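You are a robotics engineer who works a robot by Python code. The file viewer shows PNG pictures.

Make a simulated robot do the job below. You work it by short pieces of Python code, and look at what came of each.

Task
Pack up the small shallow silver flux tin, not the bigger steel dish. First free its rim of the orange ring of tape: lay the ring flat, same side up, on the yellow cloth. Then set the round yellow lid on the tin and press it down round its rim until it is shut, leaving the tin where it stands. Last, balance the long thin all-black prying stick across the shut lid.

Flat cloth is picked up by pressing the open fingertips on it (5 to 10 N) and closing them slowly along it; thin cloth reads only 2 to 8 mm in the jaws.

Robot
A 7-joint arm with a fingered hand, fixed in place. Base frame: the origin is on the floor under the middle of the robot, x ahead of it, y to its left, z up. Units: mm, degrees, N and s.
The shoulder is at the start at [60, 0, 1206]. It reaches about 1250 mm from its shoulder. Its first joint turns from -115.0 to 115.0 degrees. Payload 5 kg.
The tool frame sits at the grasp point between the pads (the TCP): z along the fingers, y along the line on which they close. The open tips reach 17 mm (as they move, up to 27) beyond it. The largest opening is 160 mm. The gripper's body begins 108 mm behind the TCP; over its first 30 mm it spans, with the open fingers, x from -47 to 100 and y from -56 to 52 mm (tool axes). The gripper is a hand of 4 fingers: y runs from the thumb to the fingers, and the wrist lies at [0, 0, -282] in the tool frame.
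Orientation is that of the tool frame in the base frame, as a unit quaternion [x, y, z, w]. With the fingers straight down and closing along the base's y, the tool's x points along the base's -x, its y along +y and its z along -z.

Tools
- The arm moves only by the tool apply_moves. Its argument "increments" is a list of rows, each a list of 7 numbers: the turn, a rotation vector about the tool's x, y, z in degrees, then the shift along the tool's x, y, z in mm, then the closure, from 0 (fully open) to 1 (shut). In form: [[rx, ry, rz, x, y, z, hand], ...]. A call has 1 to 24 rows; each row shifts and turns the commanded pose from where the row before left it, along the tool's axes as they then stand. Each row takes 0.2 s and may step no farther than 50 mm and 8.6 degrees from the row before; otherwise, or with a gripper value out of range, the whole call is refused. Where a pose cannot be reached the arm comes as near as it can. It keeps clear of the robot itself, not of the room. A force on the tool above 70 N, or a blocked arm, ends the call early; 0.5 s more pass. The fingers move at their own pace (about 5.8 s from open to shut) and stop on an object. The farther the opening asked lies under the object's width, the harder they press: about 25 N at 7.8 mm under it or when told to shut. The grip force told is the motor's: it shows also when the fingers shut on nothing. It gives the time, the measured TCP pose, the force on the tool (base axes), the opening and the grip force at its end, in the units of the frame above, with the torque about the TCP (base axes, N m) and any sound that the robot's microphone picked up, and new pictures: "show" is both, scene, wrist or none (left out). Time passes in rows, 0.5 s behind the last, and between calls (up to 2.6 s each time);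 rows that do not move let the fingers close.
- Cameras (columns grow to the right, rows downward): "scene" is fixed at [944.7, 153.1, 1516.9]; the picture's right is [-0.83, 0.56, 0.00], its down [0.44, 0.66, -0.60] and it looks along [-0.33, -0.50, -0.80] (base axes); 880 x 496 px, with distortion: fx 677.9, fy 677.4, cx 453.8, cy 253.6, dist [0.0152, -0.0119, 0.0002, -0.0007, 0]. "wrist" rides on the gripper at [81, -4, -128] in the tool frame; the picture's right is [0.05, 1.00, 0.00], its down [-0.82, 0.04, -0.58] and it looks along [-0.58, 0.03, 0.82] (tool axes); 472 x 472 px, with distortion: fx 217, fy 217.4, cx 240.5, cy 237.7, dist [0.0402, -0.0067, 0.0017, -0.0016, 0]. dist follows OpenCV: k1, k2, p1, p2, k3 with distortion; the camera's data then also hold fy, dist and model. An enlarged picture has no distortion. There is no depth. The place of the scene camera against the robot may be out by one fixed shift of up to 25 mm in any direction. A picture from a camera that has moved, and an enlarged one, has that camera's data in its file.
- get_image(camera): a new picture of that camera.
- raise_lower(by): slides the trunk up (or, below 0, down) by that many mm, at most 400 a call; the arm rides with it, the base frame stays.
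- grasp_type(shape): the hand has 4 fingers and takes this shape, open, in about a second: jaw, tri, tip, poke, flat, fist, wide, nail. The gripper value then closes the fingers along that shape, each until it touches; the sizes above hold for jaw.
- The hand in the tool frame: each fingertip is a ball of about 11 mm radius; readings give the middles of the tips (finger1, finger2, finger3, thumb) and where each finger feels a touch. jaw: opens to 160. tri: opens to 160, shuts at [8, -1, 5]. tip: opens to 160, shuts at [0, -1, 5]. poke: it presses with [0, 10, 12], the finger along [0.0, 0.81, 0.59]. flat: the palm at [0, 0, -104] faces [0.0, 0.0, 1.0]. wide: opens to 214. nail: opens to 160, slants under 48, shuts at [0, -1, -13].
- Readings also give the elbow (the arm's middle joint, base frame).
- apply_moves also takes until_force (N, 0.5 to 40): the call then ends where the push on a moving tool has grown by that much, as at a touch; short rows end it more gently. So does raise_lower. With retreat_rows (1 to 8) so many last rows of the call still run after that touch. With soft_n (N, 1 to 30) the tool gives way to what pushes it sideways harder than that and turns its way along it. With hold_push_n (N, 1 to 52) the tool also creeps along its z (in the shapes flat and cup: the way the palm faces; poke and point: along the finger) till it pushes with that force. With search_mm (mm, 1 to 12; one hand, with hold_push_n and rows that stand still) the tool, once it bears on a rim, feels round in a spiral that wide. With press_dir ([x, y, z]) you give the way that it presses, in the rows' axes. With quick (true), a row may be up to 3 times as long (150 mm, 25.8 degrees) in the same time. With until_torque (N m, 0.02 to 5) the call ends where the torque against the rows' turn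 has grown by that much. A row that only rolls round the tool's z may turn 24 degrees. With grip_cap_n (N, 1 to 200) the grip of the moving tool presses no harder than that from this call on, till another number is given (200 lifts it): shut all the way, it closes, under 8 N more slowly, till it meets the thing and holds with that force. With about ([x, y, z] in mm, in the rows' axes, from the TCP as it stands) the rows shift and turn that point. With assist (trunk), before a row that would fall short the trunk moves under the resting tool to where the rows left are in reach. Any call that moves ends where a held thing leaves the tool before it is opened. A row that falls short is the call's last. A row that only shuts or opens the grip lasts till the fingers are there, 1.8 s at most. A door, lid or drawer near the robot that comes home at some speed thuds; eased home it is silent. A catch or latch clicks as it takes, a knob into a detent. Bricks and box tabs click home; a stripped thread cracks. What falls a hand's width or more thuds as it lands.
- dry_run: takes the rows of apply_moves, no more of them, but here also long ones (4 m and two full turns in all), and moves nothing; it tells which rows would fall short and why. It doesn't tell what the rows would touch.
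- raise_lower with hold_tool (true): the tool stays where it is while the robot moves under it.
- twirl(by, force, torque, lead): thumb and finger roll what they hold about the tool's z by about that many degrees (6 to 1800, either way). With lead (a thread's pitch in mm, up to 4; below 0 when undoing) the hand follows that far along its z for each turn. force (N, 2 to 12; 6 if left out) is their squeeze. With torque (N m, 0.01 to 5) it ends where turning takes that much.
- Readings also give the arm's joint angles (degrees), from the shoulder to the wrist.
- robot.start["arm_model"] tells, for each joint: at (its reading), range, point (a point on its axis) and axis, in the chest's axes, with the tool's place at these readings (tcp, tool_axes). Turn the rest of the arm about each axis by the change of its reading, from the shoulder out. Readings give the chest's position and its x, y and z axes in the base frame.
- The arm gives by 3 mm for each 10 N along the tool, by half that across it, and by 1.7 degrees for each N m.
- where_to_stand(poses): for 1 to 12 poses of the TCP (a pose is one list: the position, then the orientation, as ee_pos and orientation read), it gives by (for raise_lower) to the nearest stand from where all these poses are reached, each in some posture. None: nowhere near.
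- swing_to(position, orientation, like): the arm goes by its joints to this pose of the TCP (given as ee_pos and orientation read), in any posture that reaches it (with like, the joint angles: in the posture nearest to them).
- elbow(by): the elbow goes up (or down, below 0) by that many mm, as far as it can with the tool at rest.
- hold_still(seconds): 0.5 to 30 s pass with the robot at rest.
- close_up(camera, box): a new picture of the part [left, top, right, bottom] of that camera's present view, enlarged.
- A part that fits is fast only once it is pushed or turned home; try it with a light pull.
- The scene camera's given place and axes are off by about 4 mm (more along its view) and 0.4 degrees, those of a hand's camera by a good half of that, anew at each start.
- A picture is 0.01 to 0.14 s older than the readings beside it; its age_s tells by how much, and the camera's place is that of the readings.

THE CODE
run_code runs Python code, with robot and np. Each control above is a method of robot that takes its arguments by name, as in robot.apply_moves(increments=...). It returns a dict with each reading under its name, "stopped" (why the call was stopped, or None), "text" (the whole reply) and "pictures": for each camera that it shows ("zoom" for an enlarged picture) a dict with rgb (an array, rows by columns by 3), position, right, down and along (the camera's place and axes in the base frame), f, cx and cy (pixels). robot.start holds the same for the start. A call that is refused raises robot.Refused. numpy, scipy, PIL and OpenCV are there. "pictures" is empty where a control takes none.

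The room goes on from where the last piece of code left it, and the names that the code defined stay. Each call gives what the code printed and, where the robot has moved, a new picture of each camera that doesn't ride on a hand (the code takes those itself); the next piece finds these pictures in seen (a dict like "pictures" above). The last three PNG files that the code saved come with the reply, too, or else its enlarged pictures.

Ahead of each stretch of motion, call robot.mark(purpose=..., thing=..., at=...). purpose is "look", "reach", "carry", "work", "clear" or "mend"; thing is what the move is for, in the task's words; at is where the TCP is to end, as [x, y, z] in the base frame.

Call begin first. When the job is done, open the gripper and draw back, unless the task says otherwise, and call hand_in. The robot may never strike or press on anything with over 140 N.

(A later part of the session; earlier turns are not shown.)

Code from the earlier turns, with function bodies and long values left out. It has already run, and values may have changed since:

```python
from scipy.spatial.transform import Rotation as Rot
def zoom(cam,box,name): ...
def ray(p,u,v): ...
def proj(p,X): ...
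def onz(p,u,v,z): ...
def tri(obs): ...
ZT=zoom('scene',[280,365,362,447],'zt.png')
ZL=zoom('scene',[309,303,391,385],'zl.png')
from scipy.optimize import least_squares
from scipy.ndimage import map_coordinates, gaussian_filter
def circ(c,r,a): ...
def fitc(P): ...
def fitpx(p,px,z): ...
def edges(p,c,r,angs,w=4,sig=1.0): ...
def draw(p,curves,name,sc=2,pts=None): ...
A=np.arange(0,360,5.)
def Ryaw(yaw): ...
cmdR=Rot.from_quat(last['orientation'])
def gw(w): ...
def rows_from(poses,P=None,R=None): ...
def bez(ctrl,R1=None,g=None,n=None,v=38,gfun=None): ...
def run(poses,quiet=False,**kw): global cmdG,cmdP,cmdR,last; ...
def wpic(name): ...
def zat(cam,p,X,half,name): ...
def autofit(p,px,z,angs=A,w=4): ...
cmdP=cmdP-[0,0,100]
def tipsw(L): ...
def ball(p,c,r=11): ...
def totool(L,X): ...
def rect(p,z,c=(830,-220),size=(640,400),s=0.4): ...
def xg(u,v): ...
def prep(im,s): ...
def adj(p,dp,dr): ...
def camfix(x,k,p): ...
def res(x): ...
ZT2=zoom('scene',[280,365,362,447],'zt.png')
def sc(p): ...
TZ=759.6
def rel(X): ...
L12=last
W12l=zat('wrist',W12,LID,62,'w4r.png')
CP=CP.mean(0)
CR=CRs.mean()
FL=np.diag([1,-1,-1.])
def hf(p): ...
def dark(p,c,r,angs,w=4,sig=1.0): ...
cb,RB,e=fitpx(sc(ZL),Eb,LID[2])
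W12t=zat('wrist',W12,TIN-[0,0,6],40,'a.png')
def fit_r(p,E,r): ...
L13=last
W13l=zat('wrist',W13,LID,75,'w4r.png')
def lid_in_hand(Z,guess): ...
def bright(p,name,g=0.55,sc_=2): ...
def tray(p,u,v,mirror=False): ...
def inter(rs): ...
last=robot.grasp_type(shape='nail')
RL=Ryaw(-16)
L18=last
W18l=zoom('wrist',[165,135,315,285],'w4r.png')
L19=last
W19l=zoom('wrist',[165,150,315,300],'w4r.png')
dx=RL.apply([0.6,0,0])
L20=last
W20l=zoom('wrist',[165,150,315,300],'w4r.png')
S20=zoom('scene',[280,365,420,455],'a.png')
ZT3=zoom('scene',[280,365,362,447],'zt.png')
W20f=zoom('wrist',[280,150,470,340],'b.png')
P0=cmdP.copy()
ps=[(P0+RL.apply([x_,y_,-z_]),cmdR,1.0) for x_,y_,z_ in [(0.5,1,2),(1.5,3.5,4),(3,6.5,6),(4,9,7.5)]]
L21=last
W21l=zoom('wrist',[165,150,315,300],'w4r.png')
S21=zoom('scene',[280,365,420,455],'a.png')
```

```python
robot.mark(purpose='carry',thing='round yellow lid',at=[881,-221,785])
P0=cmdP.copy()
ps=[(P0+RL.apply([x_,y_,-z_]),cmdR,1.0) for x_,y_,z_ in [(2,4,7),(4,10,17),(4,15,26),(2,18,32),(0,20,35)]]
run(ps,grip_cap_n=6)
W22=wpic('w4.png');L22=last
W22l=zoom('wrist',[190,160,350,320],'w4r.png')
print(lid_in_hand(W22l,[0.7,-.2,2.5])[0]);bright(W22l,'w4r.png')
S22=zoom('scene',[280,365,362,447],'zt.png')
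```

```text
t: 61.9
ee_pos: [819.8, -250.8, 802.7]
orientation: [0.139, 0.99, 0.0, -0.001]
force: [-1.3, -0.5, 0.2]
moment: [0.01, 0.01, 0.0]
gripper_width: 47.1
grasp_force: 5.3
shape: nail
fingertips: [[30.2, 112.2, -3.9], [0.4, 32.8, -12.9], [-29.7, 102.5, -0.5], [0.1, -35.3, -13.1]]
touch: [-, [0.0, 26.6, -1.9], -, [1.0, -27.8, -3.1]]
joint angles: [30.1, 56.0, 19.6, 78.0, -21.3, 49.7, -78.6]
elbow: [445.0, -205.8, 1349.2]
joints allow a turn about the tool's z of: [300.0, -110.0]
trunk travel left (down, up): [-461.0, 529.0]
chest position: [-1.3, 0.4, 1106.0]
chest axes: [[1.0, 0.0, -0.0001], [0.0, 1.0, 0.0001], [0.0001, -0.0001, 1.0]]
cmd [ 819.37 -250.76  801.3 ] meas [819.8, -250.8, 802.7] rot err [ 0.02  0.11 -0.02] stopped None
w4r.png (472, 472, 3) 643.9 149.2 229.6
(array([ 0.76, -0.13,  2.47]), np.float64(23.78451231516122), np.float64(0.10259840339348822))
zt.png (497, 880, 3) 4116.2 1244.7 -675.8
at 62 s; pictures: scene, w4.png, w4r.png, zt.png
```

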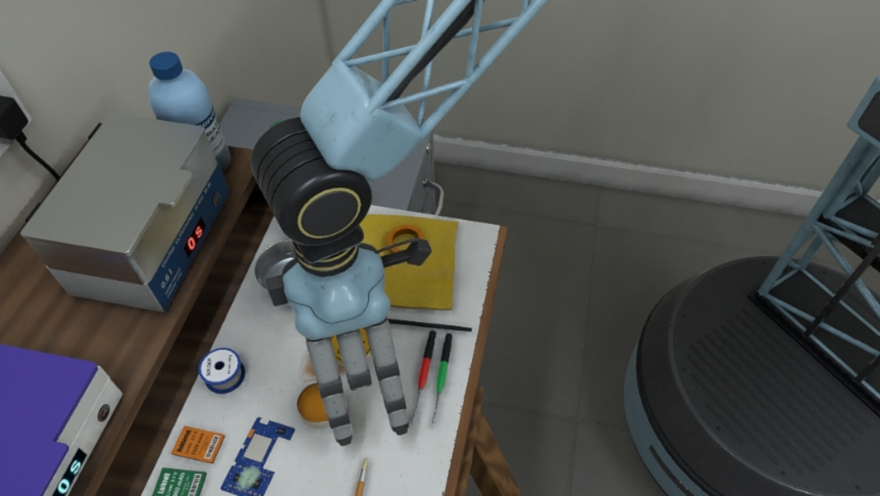

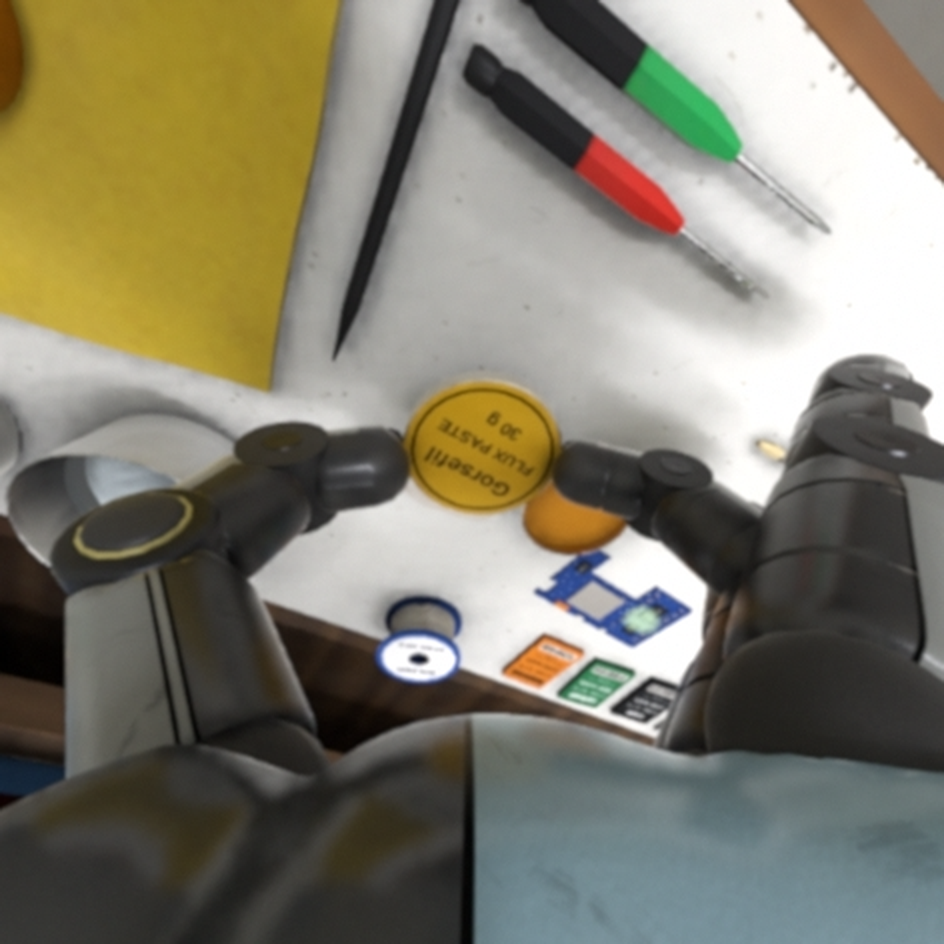

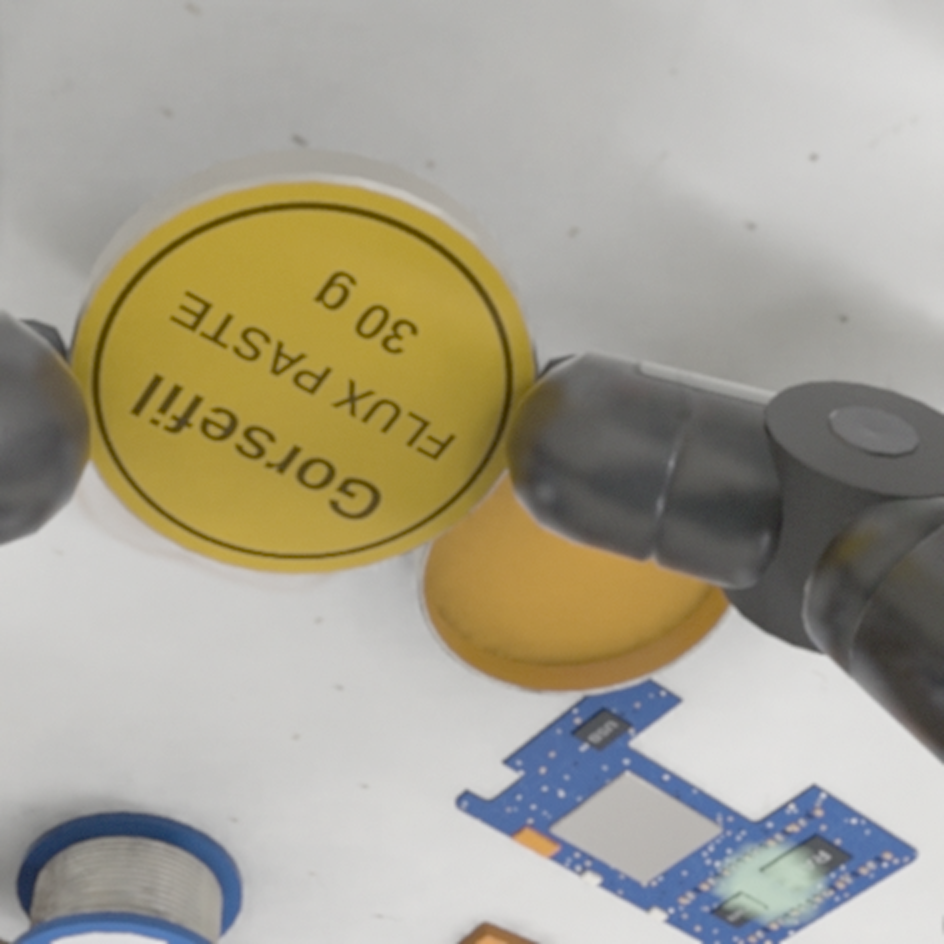

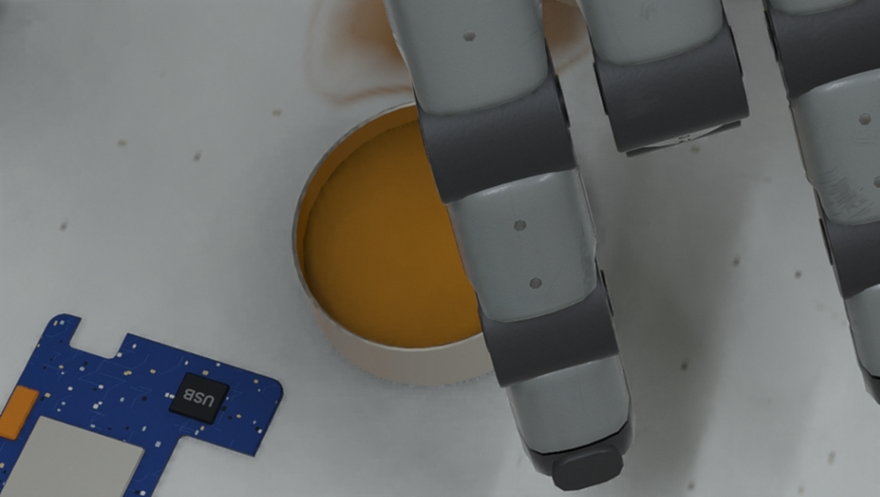

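```python
def fit5(p,E,r,c0):
    rs=[ray(p,u,v) for u,v in E];o=rs[0][0];D=np.array([d for _,d in rs])
    def f(x):
        n=np.array([x[3],x[4],1.]);n/=np.linalg.norm(n)
        P=o+D*(((x[:3]-o)@n)/(D@n))[:,None]
        return np.linalg.norm(P-x[:3],axis=1)-r
    s=least_squares(f,np.r_[c0,0,0],loss='soft_l1',f_scale=.03)
    return s.x[:3],np.degrees(s.x[3:]),np.median(abs(s.fun))
AV=np.r_[np.arange(-65,70,2.),np.arange(130,235,2.)]
for nm,Z,g,L in [('12',W12l,[.14,-2.28,-30.47],L12),('13',W13l,[0,-1.04,-13.9],L13),('18',W18l,[.9,.15,-13.1],L18),('19',W19l,[.79,-.1,2.13],L19),('20',W20l,[.7,-.1,2.4],L20),('21',W21l,[.7,-.1,2.4],L21),('22',W22l,[.7,-.1,2.4],L22)]:
    h=hf(Z);E=dark(h,np.array(g),RB,AV,3);n=FL@Rot.from_quat(L['orientation']).inv().apply([0,0,1])
    print(nm,fit5(h,E,RB,g),'vertical by readings',np.degrees(n[:2]))
# tin: inner edge of rim (orange/grey boundary)
def sat_edges(p,c,r,angs,w=4):
    q=dict(p);im=p['rgb'].astype(float);s=(im[...,0]-im[...,2]);q['rgb']=np.dstack([s,s,s]);return edges(q,c,r,angs,w,0.7)
HT=16.3
E=sat_edges(sc(ZT2),np.array([881.2,-216.5,TZ+HT]),25.4,A);print('old',fitpx(sc(ZT2),E,TZ+HT))
c,r,e=fitpx(sc(S22),[(410,107),(335,150),(296,240),(330,317),(410,347),(478,335)],TZ+HT)
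an=np.array([a for a in A if proj(sc(S22),circ(c,r,[a]))[0,0]<405+0.27*(proj(sc(S22),circ(c,r,[a]))[0,1]-105)])
E=sat_edges(sc(S22),c,r,an);TIN2,RI_,e=fitpx(sc(S22),E,TZ+HT);print('new',TIN2,RI_,e,rel(TIN2))
# tin shape from the wrist view
c,r,e=fitpx(W12t,[(96,250),(245,150),(392,245),(240,349)],773.5);E=sat_edges(W12t,c,r,A);ci,ri,e=fit_r(W12t,E,25.3);print('rim in',ci,ri,e)
print('rim out',fitpx(W12t,[(91,252),(245,147),(397,245),(240,352)],ci[2]))
for H in (15,16,17): print(H,fitpx(W12t,[(100,160),(130,118),(180,88),(240,78),(300,86),(350,115),(380,155)],ci[2]-H))
```

```text
12 (array([  0.07,  -2.29, -30.63]), array([ 0.22, -0.03]), np.float64(0.005055031045195335)) vertical by readings [-0.06 -0.22]
13 (array([ -0.04,  -1.04, -14.  ]), array([ 0.16, -0.1 ]), np.float64(0.0053620515012759995)) vertical by readings [-0.06 -0.22]
18 (array([  0.85,   0.15, -13.25]), array([ 0.17, -0.05]), np.float64(0.005290129894738982)) vertical by readings [-0.08 -0.24]
19 (array([ 0.72, -0.11,  1.99]), array([ 0.19, -0.06]), np.float64(0.004859193227208181)) vertical by readings [-0.08 -0.24]
20 (array([ 0.75, -0.21,  2.51]), array([-0.01, -1.04]), np.float64(0.0045739832065621044)) vertical by readings [-0.18 -1.18]
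21 (array([ 0.73, -0.21,  2.39]), array([ 0.12, -1.09]), np.float64(0.004908198269724551)) vertical by readings [-0.28 -0.5 ]
22 (array([ 0.75, -0.22,  2.44]), array([ 0.11, -1.1 ]), np.float64(0.0046508699012797194)) vertical by readings [0.11 0.02]
old (array([ 881.17, -216.72,  775.9 ]), np.float64(25.172488088204144), np.float64(0.036664006009850134))
new [ 881.5  -221.09  775.9 ] 25.19815486325568 0.038383088102851945 [-4.87 86.77 16.3 ]
rim in [ 880.89 -215.95  772.74] 25.30000000000065 0.058291552712453655
rim out (array([ 880.95, -215.76,  772.74]), np.float64(26.080594509755684), np.float64(0.20202745844105166))
15 (array([ 879.63, -216.7 ,  757.74]), np.float64(25.82144460335037), np.float64(0.17786191656731926))
16 (array([ 880.43, -216.06,  756.74]), np.float64(25.977789297877628), np.float64(0.1789388418686271))
17 (array([ 881.23, -215.42,  755.74]), np.float64(26.13413399242691), np.float64(0.18001576716991585))
at 62 s; pictures: none, as the robot has not moved
```

```python
RP=Ryaw(-34)*Rot.from_rotvec([-1.2,-0.1,0],degrees=True)
tgt=np.array([TIN2[0],TIN2[1],792.])-RP.apply([0.3,-0.5,0])
robot.mark(purpose='carry',thing='round yellow lid',at=[float(tgt[0]),float(tgt[1]),777])
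run(bez([tgt+[-8,-4,14],tgt],RP,n=8),grip_cap_n=6)
W23=wpic('w4.png');L23=last
W23l=zoom('wrist',[188,160,294,266],'w4r.png');bright(W23l,'w4r.png',g=.8)
S23=zoom('scene',[280,355,362,437],'zt.png');bright(S23,'zt.png',g=.8)
```

```text
t: 64.0
ee_pos: [883.2, -221.9, 790.8]
orientation: [0.293, 0.956, 0.009, 0.003]
force: [-0.2, 0.1, 0.2]
moment: [-0.02, 0.0, 0.01]
gripper_width: 46.8
grasp_force: 5.6
shape: nail
fingertips: [[29.3, 105.2, -0.2], [-0.7, 32.8, -10.3], [-29.8, 94.6, 3.9], [0.1, -35.3, -13.1]]
touch: [-, [1.7, 27.8, -1.6], -, [0.7, -27.6, -2.7]]
joint angles: [23.8, 61.5, 16.1, 66.4, -16.3, 54.0, -62.2]
elbow: [483.4, -172.6, 1309.8]
joints allow a turn about the tool's z of: [270.0, -130.0]
trunk travel left (down, up): [-461.0, 529.0]
chest position: [-1.3, 0.3, 1106.0]
chest axes: [[1.0, 0.0, 0.0], [0.0, 1.0, 0.0002], [0.0, -0.0002, 1.0]]
cmd [ 882.03 -220.84  792.01] meas [883.2, -221.9, 790.8] rot err [0.11 0.07 0.08] stopped None
w4r.png (472, 472, 3) 968.5 233.3 345.6
zt.png (497, 880, 3) 4116.2 1244.7 -615.4
at 64 s; pictures: scene, w4.png, w4r.png, zt.png
```

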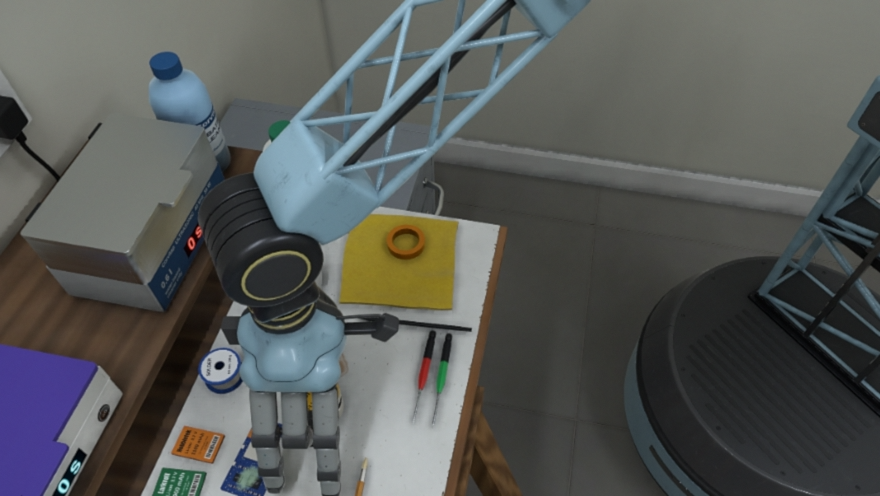

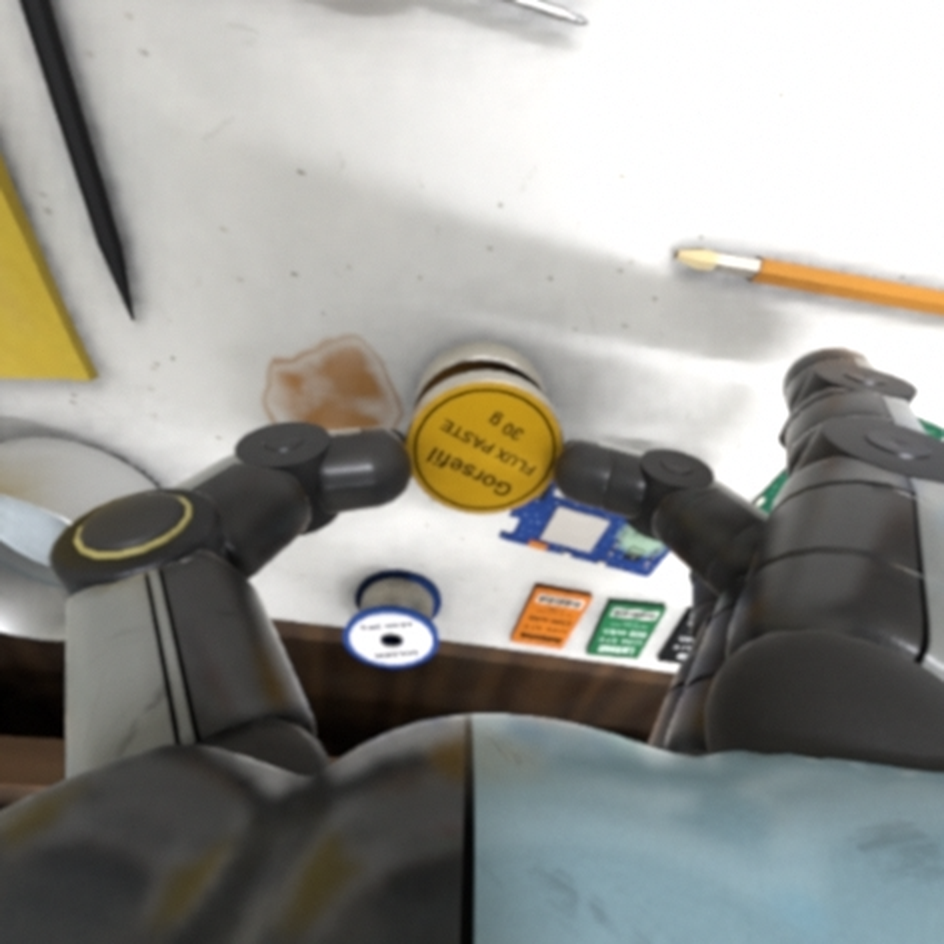

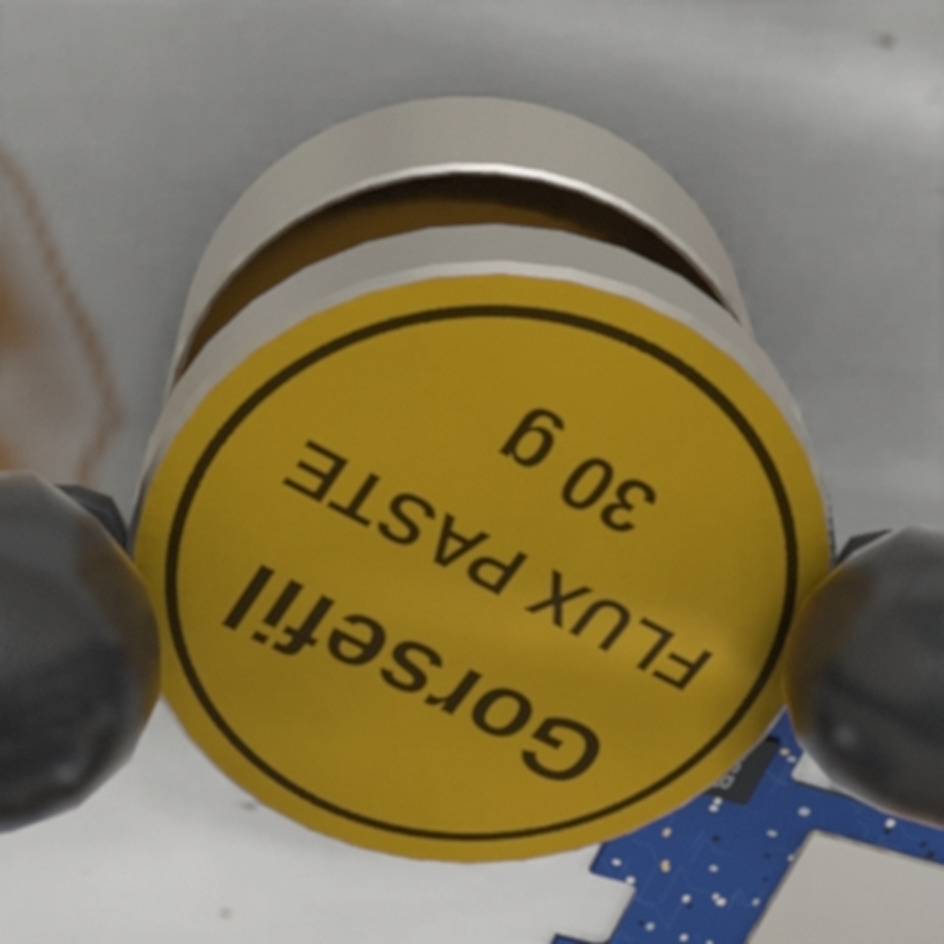

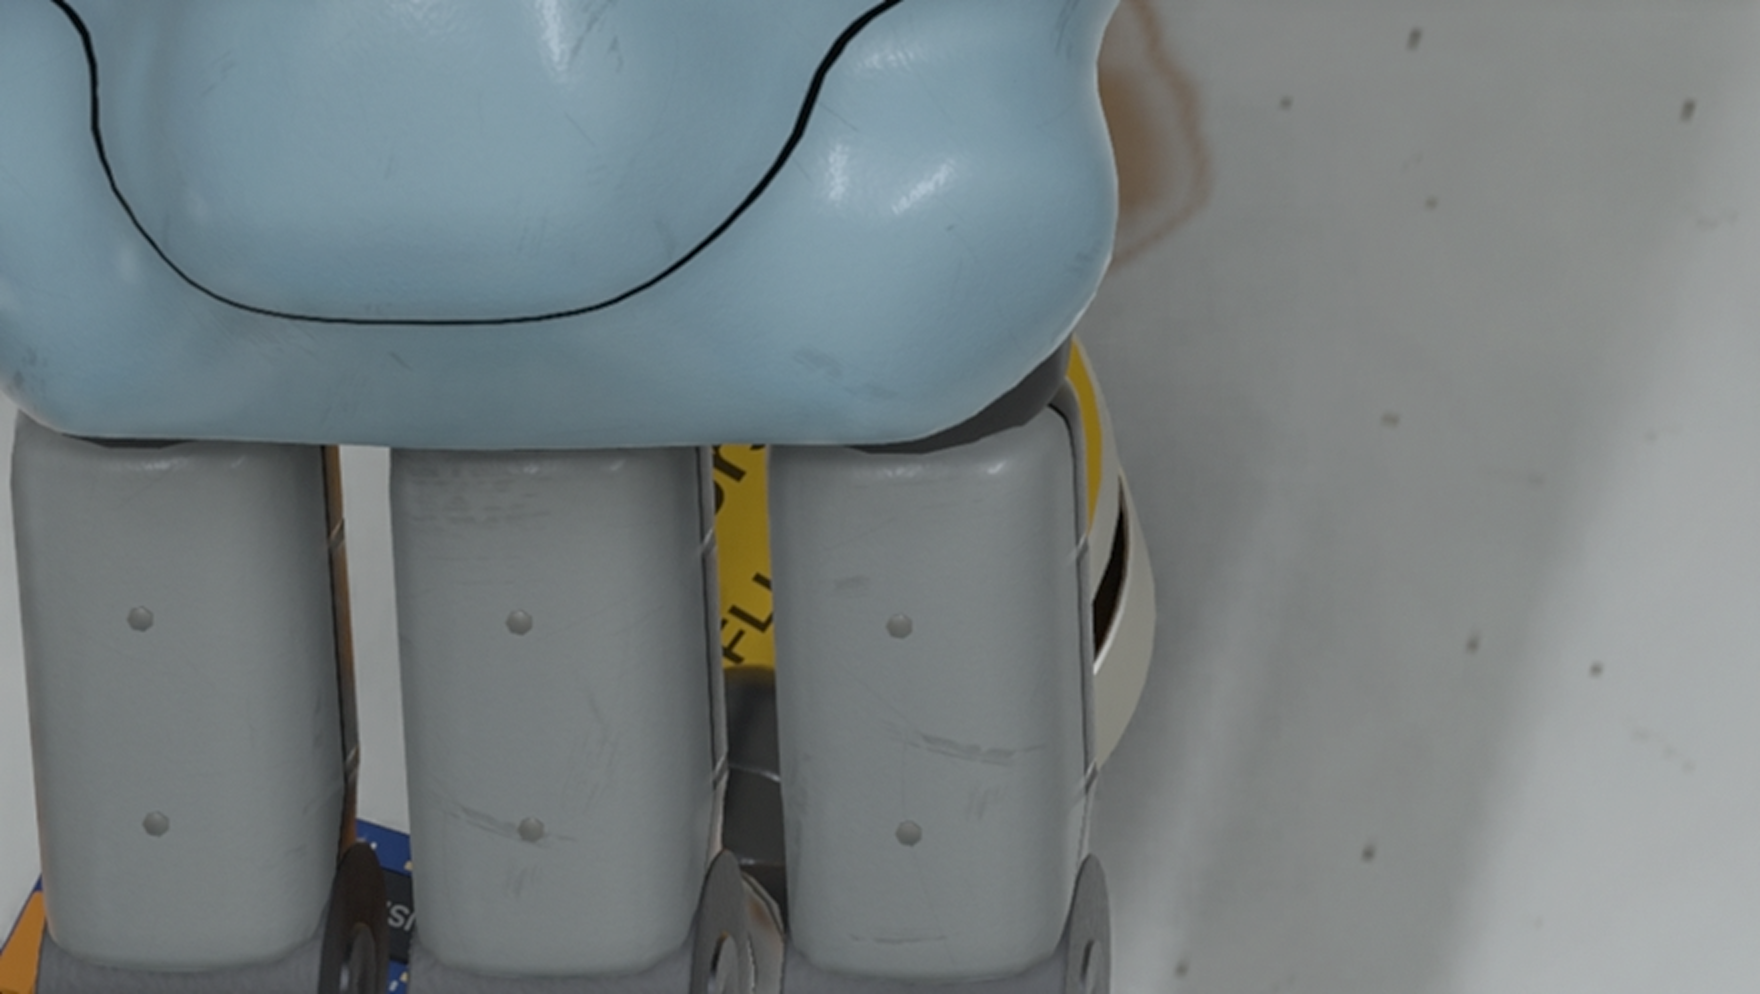

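```python
def lev(p,L):
    # wrist picture in a world-aligned frame with origin at the TCP
    R=Rot.from_quat(L['orientation'])*Rot.from_rotvec([-0.16,-0.24,0],degrees=True)
    q=dict(p);q['position']=R.apply(CP);M=R.as_matrix()@CR.as_matrix();q['right'],q['down'],q['along']=M.T;return q
def tang(a,yaw): return 180+yaw+np.array(a,float)   # angles counted from the tool's x
for nm,Z,g,L,yw in [('19',W19l,[0,0,2.],L19,-16),('13',W13l,[0,0,-14.],L13,30)]:
    q_=lev(Z,L);E=dark(q_,np.array(g),RB,tang(AV,yw),8);print(nm,fit5(q_,E,RB,g))
def align(Z,L,yw,gap,arc=np.arange(-50,50,2.)):
    q_=lev(Z,L);Ry=Ryaw(yw)
    g=Ry.apply([.7,.3,-2.4]);E=dark(q_,g,RB,tang(AV,yw),6);cl,tilt,e=fit5(q_,E,RB,g);print('lid',cl,'tilt',tilt,e)
    return q_,cl
q_,cl=align(W23l,L23,-34,19.7)
px=np.array([(195,345),(230,282),(300,222),(390,185),(470,173),(560,184),(640,222),(700,275)])/2
c,r,e=fitpx(q_,px,cl[2]-19.7);an=tang(np.arange(-52,62,2.),-34)
Er=edges(q_,c,r,an,2.5,0.7)
pb=np.array([(200,262),(250,185),(330,128),(400,104),(470,96),(560,110),(640,150),(710,225)])/2
cb_,rb_,e=fitpx(q_,pb,cl[2]-36.2);Eb_=edges(q_,cb_,rb_,tang(np.arange(-65,65,2.),-34),2.5,1.0)
for gap in (18,19,20,21,22):
    c,r,e=fitpx(q_,Er,cl[2]-gap);c2,r2,e2=fitpx(q_,Eb_,cl[2]-gap-16.5)
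    print(gap,'rim',Ryaw(-34).inv().apply(c-cl),round(r,2),round(e,3),'base',Ryaw(-34).inv().apply(c2-cl),round(r2,2),round(e2,3))
draw(q_,[circ(cl,RB,A),circ(cl-[0,0,7.3],27.1,A)],'a.png',pts=np.vstack([Er,Eb_]))
```

```text
19 (array([-0.68,  0.29,  1.98]), array([-0.59, -0.2 ]), np.float64(0.004440279263075553))
13 (array([ -0.48,   1.04, -13.99]), array([-0.26, -0.47]), np.float64(0.004985497331158939))
lid [-0.08  1.18  2.4 ] tilt [0.46 0.99] 0.004081506911148836
18 rim [ 2.57 -0.9  18.  ] 24.45 0.071 base [ 1.5  -0.79 34.5 ] 25.73 0.023
19 rim [ 2.02 -0.85 19.  ] 24.62 0.072 base [ 1.01 -0.74 35.5 ] 25.89 0.023
20 rim [ 1.48 -0.8  20.  ] 24.8 0.072 base [ 0.51 -0.7  36.5 ] 26.05 0.023
21 rim [ 0.93 -0.76 21.  ] 24.97 0.073 base [ 0.02 -0.65 37.5 ] 26.21 0.024
22 rim [ 0.39 -0.71 22.  ] 25.14 0.073 base [-0.48 -0.61 38.5 ] 26.37 0.024
at 64 s; pictures: a.png
```

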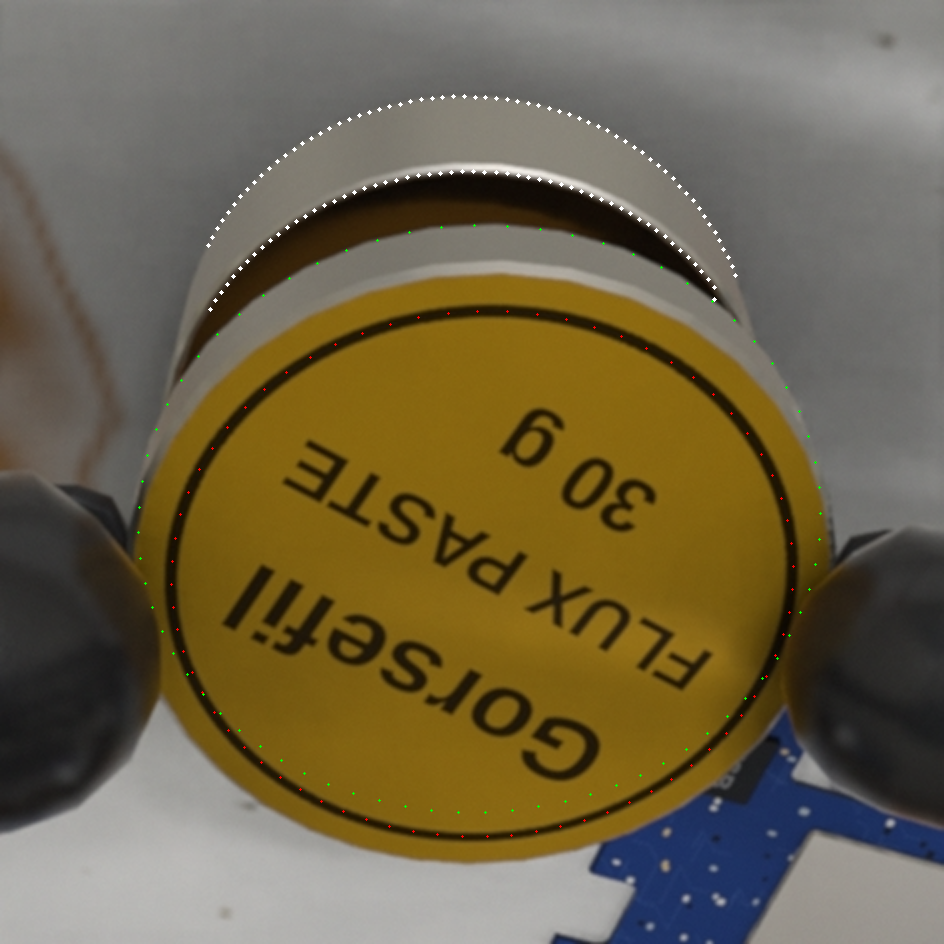

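```python
def lev(p,L):
    R=Rot.from_quat(L['orientation'])*Rot.from_rotvec([0.16,0.24,0],degrees=True)
    q=dict(p);q['position']=R.apply(CP);M=R.as_matrix()@CR.as_matrix();q['right'],q['down'],q['along']=M.T;return q
from scipy.ndimage import maximum_filter,minimum_filter
def specks(p,s,th=0.02):
    im=p['rgb'].astype(float);g=im.mean(2)
    a=gaussian_filter(g,s);b=gaussian_filter(g,2.5*s);d=(b-a)/b
    k=int(8*s)|1
    sat=maximum_filter(gaussian_filter(im.max(2)-im.min(2),1),k);lo=minimum_filter(a,k)/maximum_filter(a,k)
    out=[]
    for v,u in zip(*np.where((d==maximum_filter(d,k))&(d>th)&(sat<22)&(lo>0.66))):
        if min(u,v)<k or u>g.shape[1]-k or v>g.shape[0]-k: continue
        dxx=d[v,u+1]-2*d[v,u]+d[v,u-1];dyy=d[v+1,u]-2*d[v,u]+d[v-1,u];dxy=(d[v+1,u+1]+d[v-1,u-1]-d[v+1,u-1]-d[v-1,u+1])/4
        ev=np.linalg.eigvalsh([[dxx,dxy],[dxy,dyy]])
        if ev[1]/ev[0]<.25: continue
        o=-np.linalg.solve([[dxx,dxy],[dxy,dyy]],[(d[v,u+1]-d[v,u-1])/2,(d[v+1,u]-d[v-1,u])/2]);out.append((u+o[0],v+o[1]))
    return out
Sx=zoom('scene',[345,355,427,437],'c.png');Sy=zoom('scene',[345,410,427,492],'c.png')
MAP=[]
for p in (ZT,ZL,ZT2,Sx,Sy):
    for u,v in specks(p,2.0):
        X=onz(sc(p),u,v,TZ)
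        if not any(np.linalg.norm(X-m)<1 for m in MAP): MAP.append(X)
MAP=np.array(MAP);print(len(MAP))
def locate(L,boxes):
    Zs=[robot.close_up(camera='wrist',box=b)['pictures']['zoom'] for b in boxes]
    base=[adj(lev(Z,L),np.array(L['ee_pos'])+[0,0,2.8],np.zeros(3)) for Z in Zs]
    det=[(i,u,v) for i,Z in enumerate(Zs) for u,v in specks(Z,2.0)]
    x=np.zeros(6)
    for tol in (3,1.2,.6):
        M=[]
        for i,u,v in det:
            d=np.linalg.norm(MAP-onz(adj(base[i],x[:3],x[3:]),u,v,TZ),axis=1)
            if d.min()<tol: M.append((i,u,v,MAP[d.argmin()]))
        f=lambda x:np.r_[np.concatenate([(onz(adj(base[i],x[:3],x[3:]),u,v,TZ)-X)[:2]/.1 for i,u,v,X in M]),x[3:]/.15]
        s=least_squares(f,x,loss='soft_l1');x=s.x
    print('matched',len(M),'corr',x,'rms mm',np.std(s.fun)*.1)
    return lambda Z: adj(lev(Z,L),np.array(L['ee_pos'])+[0,0,2.8]+x[:3],x[3:])
BX=[[50,60,170,180],[130,40,250,160],[220,50,340,170],[120,220,240,340],[260,100,380,220]]
cam=locate(L23,BX)
def lid_world(cam,Z,L,yw):
    q_=cam(Z);g=q_['position']-lev(Z,L)['position']+Ryaw(yw).apply([.7,.8,-2.4])
    E=dark(q_,g,RB,tang(AV,yw),6);cl,tilt,e=fit5(q_,E,RB,g)
    print('lid',cl,'tilt',tilt,round(e,3),'tin - lid (tool axes)',Ryaw(yw).inv().apply(TIN2-cl));return q_,cl,tilt
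q_,cl,tilt=lid_world(cam,W23l,L23,-34)
print('tin by wrist',fitpx(q_,Er,TZ+16.4),fitpx(q_,Eb_,TZ),'scene',TIN2)
s_=sc(S23);n=np.radians(tilt);C=circ(cl,26.62,np.arange(0,360,2.));C[:,2]-=(C[:,:2]-cl[:2])@n
draw(s_,[C,circ(TIN2,25.2,A)],'a.png')
```

```text
c.png (497, 880, 3) 4112.1 850.5 -614.7
c.png (497, 880, 3) 4120.3 850.8 -949.9
105
matched 36 corr [-0.51  0.01  0.14 -0.01 -0.01 -0.15] rms mm 0.0535774361773854
lid [ 882.56 -220.92  796.16] tilt [1.03 1.  ] 0.004 tin - lid (tool axes) [ 0.78 -0.73 20.26]
tin by wrist (array([ 880.91, -220.86,  776.  ]), np.float64(24.895376513296643), np.float64(0.0732753787496089)) (array([ 881.52, -221.27,  759.6 ]), np.float64(26.106141512983122), np.float64(0.021538353639546717)) scene [ 881.5  -221.09  775.9 ]
at 64 s; pictures: c.png, a.png
```

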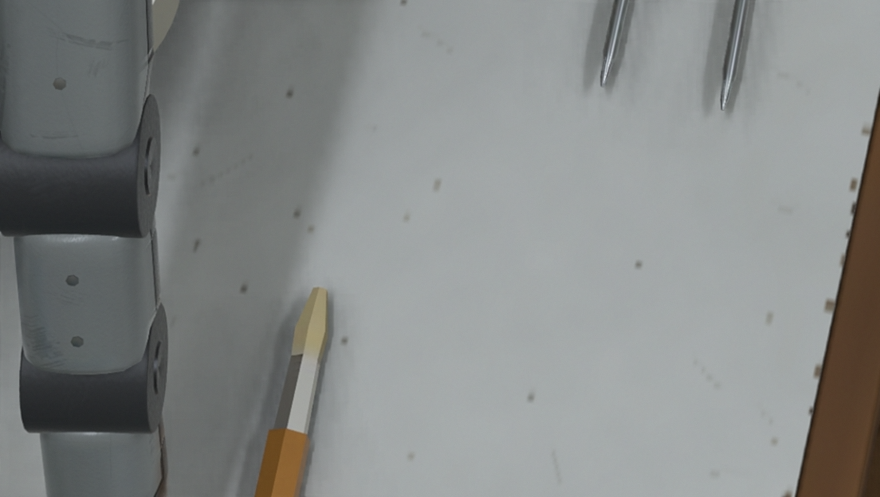

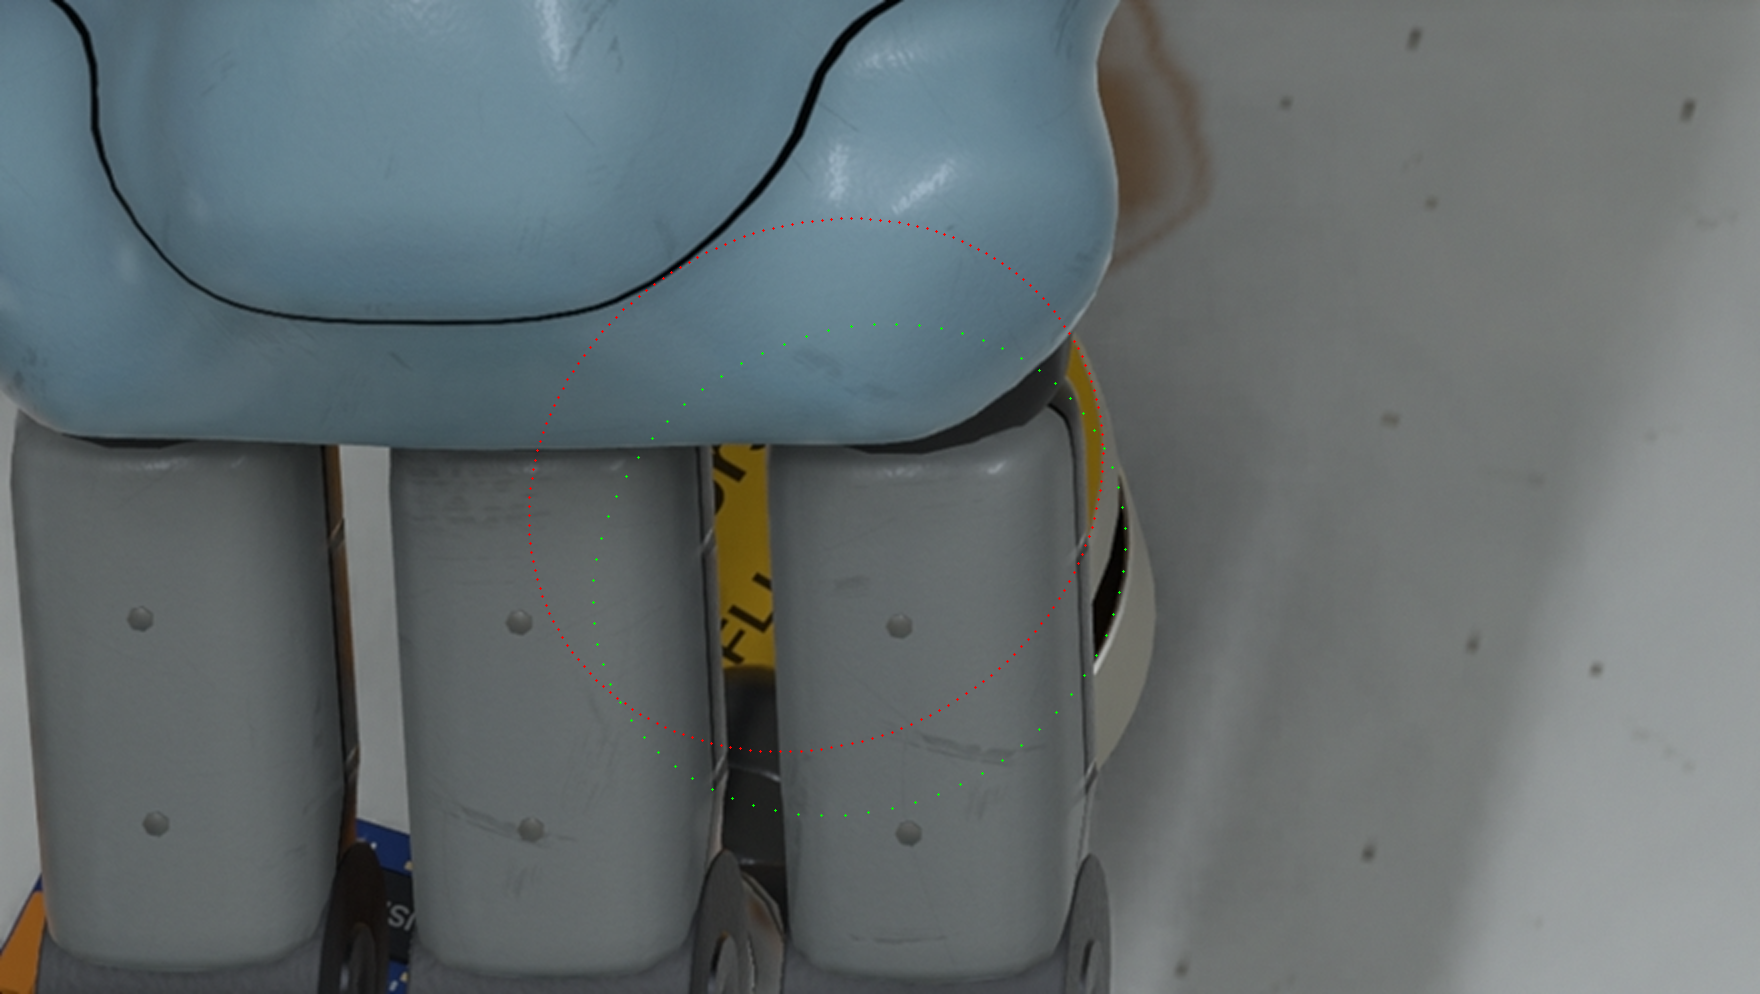

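```python
TINC=np.array([881.5,-221.15,776.1])
def correction(cl,tilt,ztop):
    n=np.r_[np.radians(tilt),1];n/=np.linalg.norm(n);dR=Rot.from_rotvec(np.cross(n,[0,0,1]))
    return cmdP+np.array([TINC[0],TINC[1],ztop])-cl,dR*cmdR
tgt,Rn=correction(cl,tilt,785.6)
robot.mark(purpose='carry',thing='round yellow lid',at=[float(tgt[0]),float(tgt[1]),776])
run(bez([tgt],Rn,n=4),grip_cap_n=5)
L24=last;W24l=zoom('wrist',[188,160,294,266],'w4r.png');bright(W24l,'w4r.png',g=.8)
cam=locate(L24,BX);q_,cl,tilt=lid_world(cam,W24l,L24,-34)
```

```text
t: 65.2
ee_pos: [881.1, -221.2, 780.4]
orientation: [0.293, 0.956, 0.02, 0.009]
force: [-0.2, 0.5, 0.4]
moment: [0.0, 0.01, 0.02]
gripper_width: 47.2
grasp_force: 4.9
shape: nail
fingertips: [[29.6, 99.6, 2.1], [-0.7, 32.8, -10.3], [-29.9, 98.1, 2.9], [0.1, -35.3, -13.1]]
touch: [-, [1.3, 28.2, -1.1], -, [0.1, -26.9, -2.8]]
joint angles: [24.8, 61.8, 16.7, 67.6, -15.8, 51.7, -62.9]
elbow: [481.5, -181.6, 1303.4]
joints allow a turn about the tool's z of: [270.0, -130.0]
trunk travel left (down, up): [-461.0, 529.0]
chest position: [-1.1, 0.4, 1106.0]
chest axes: [[1.0, 0.0, -0.0003], [0.0, 1.0, 0.0001], [0.0003, -0.0001, 1.0]]
cmd [ 880.97 -221.07  781.45] meas [881.1, -221.2, 780.4] rot err [0.11 0.08 0.08] stopped None
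w4r.png (472, 472, 3) 968.5 233.3 345.6
matched 32 corr [ 0.06 -1.46 -0.58  0.03 -0.12 -0.15] rms mm 0.04860202161947069
lid [ 881.09 -221.86  785.25] tilt [-0.27 -0.25] 0.003 tin - lid (tool axes) [0.09 0.87 9.35]
at 65 s; pictures: scene, w4r.png
```

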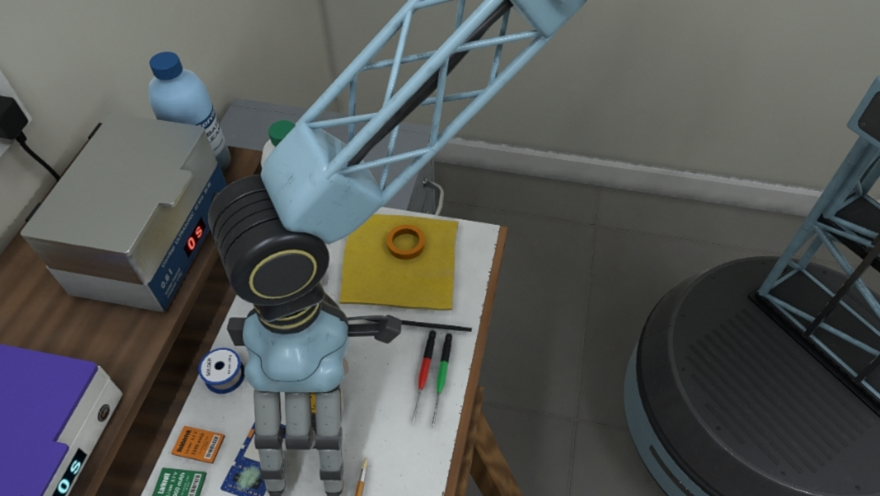

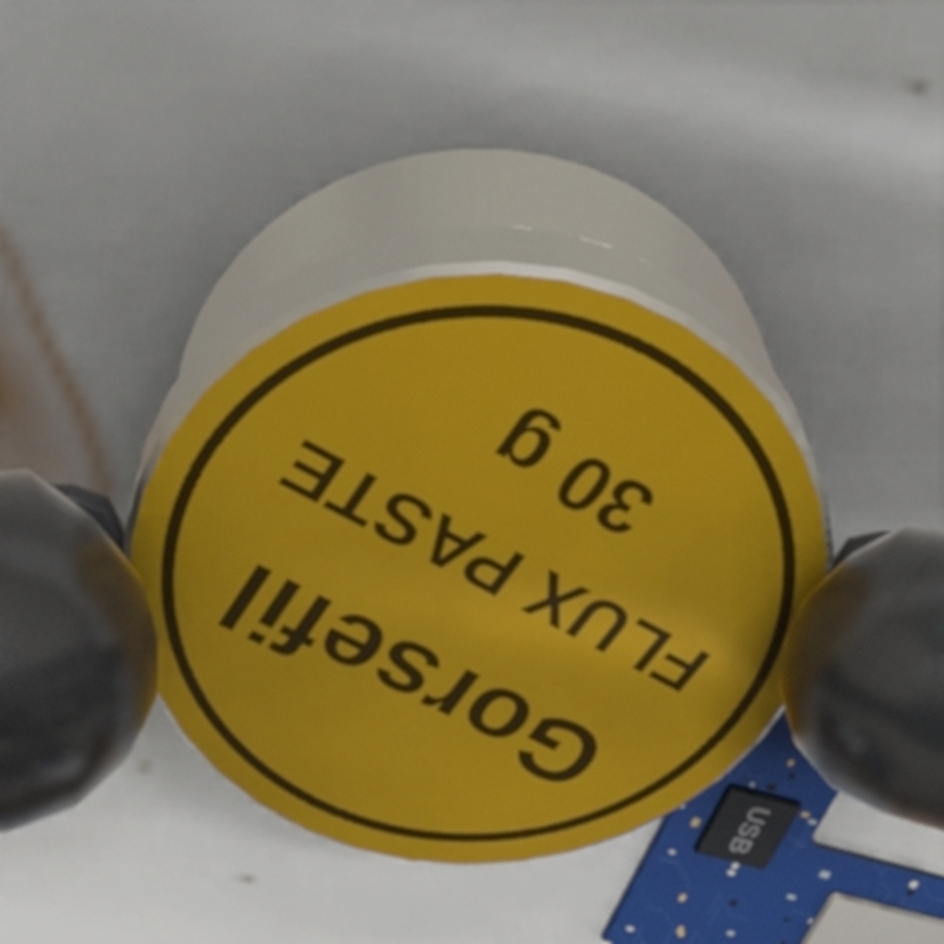

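```python
tgt,Rn=correction(cl,tilt*.7,784.2)
run(bez([tgt],Rn,n=2),quiet=True)
L25=last;W25l=zoom('wrist',[188,160,294,266],'w4r.png')
cam=locate(L25,BX);q_,cl,tilt=lid_world(cam,W25l,L25,-34)
if np.linalg.norm((cl-TINC)[:2])<0.45:
    d=np.r_[(TINC-cl)[:2],0]
    run([(cmdP+d-[0,0,0.7*k],cmdR,1.0) for k in range(1,13)],until_force=3.5)
    L26=last;W26l=zoom('wrist',[188,160,294,266],'w4r.png');bright(W26l,'w4r.png',g=.8)
    cam=locate(L26,BX);q_,cl,tilt=lid_world(cam,W26l,L26,-34)
    S26=zoom('scene',[280,355,362,437],'zt.png')
```

```text
cmd [ 881.38 -220.36  780.4 ] meas [881.2, -220.5, 778.8] rot err [-0.14  0.02  0.08] stopped None
w4r.png (472, 472, 3) 968.5 233.3 345.6
matched 32 corr [-0.15 -1.54  0.46  0.03 -0.13 -0.14] rms mm 0.054743525064253576
lid [ 880.92 -221.36  784.74] tilt [-0.38 -0.36] 0.004 tin - lid (tool axes) [-0.33  0.55  8.84]
at 66 s; pictures: scene, w4r.png
```

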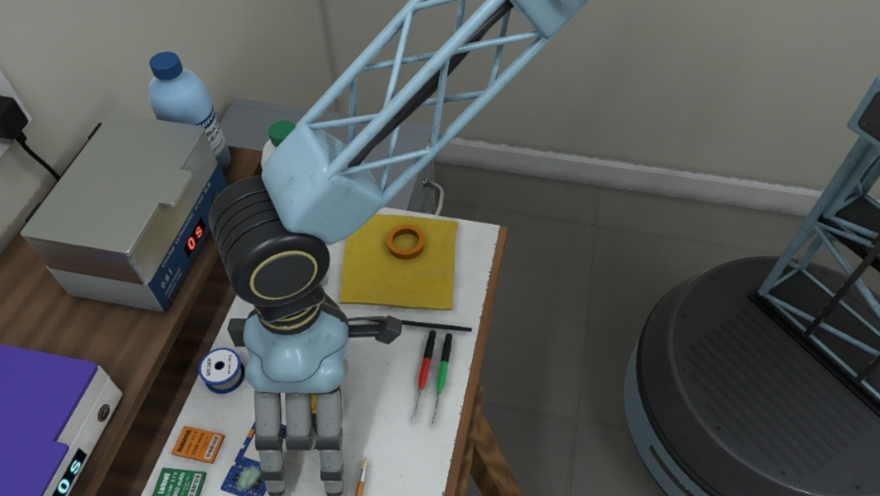

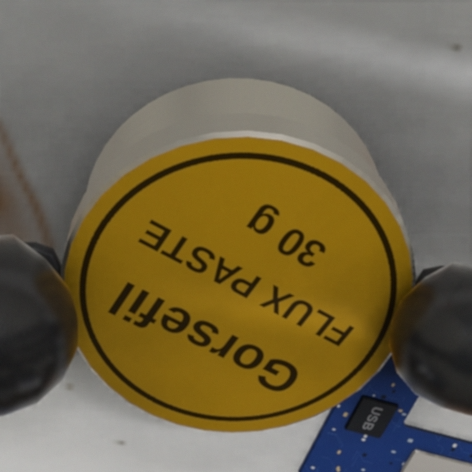

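```python
d=np.r_[(TINC-cl)[:2],0]
run([(cmdP+d-[0,0,0.6*k],cmdR,1.0) for k in range(0,14)],until_force=3.5)
L26=last;W26l=zoom('wrist',[188,160,294,266],'w4r.png');bright(W26l,'w4r.png',g=.8)
cam=locate(L26,BX);q_,cl,tilt=lid_world(cam,W26l,L26,-34)
def tin_world(q_,yw,arc=np.arange(-65,65,2.)):
    E=edges(q_,np.array([TINC[0],TINC[1],TZ]),26.1,tang(arc,yw),5,1.0);f=fitpx(q_,E,TZ);print('tin base',f);return f
tin_world(q_,-34)
S26=zoom('scene',[280,355,362,437],'zt.png')
```

```text
t: 68.6
ee_pos: [881.3, -220.7, 777.9]
orientation: [0.293, 0.956, 0.02, 0.009]
force: [-1.2, -0.7, 0.8]
moment: [-0.01, 0.01, -0.01]
gripper_width: 47.1
grasp_force: 4.9
shape: nail
fingertips: [[30.1, 99.1, 2.9], [-0.3, 32.9, -12.0], [-29.7, 99.3, 2.4], [0.2, -36.7, -15.3]]
touch: [-, [0.8, 27.9, -2.6], -, [1.0, -26.6, -3.8]]
joint angles: [24.6, 62.1, 16.7, 67.2, -15.9, 51.7, -62.8]
elbow: [484.6, -179.9, 1305.2]
joints allow a turn about the tool's z of: [270.0, -130.0]
trunk travel left (down, up): [-461.0, 529.0]
chest position: [-1.3, 0.5, 1106.0]
chest axes: [[1.0, 0.0, -0.0001], [0.0, 1.0, 0.0], [0.0001, 0.0, 1.0]]
stopped in row 10: the force on the tool changed by as much as was asked; the commanded pose now lies on the row's line, as far along as the tool got
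cmd [ 881.3 -220.7  777.9] meas [881.3, -220.7, 777.9] rot err [-0.14  0.02  0.08] stopped stopped in row 10: the force on the tool changed by as much as was asked; the commanded pose now lies on the row's line, as far along as the tool got
w4r.png (472, 472, 3) 968.5 233.3 345.6
matched 37 corr [ 1.12 -0.91 -1.17  0.05 -0.2  -0.13] rms mm 0.06437949548864023
lid [ 882.51 -220.69  782.7 ] tilt [0.08 0.3 ] 0.004 tin - lid (tool axes) [ 0.62 -0.89  6.8 ]
tin base (array([ 882.05, -221.4 ,  759.6 ]), np.float64(26.165424249010883), np.float64(0.045181678584548725))
zt.png (497, 880, 3) 4116.2 1244.7 -615.4
at 71 s; pictures: scene, w4r.png, zt.png
```

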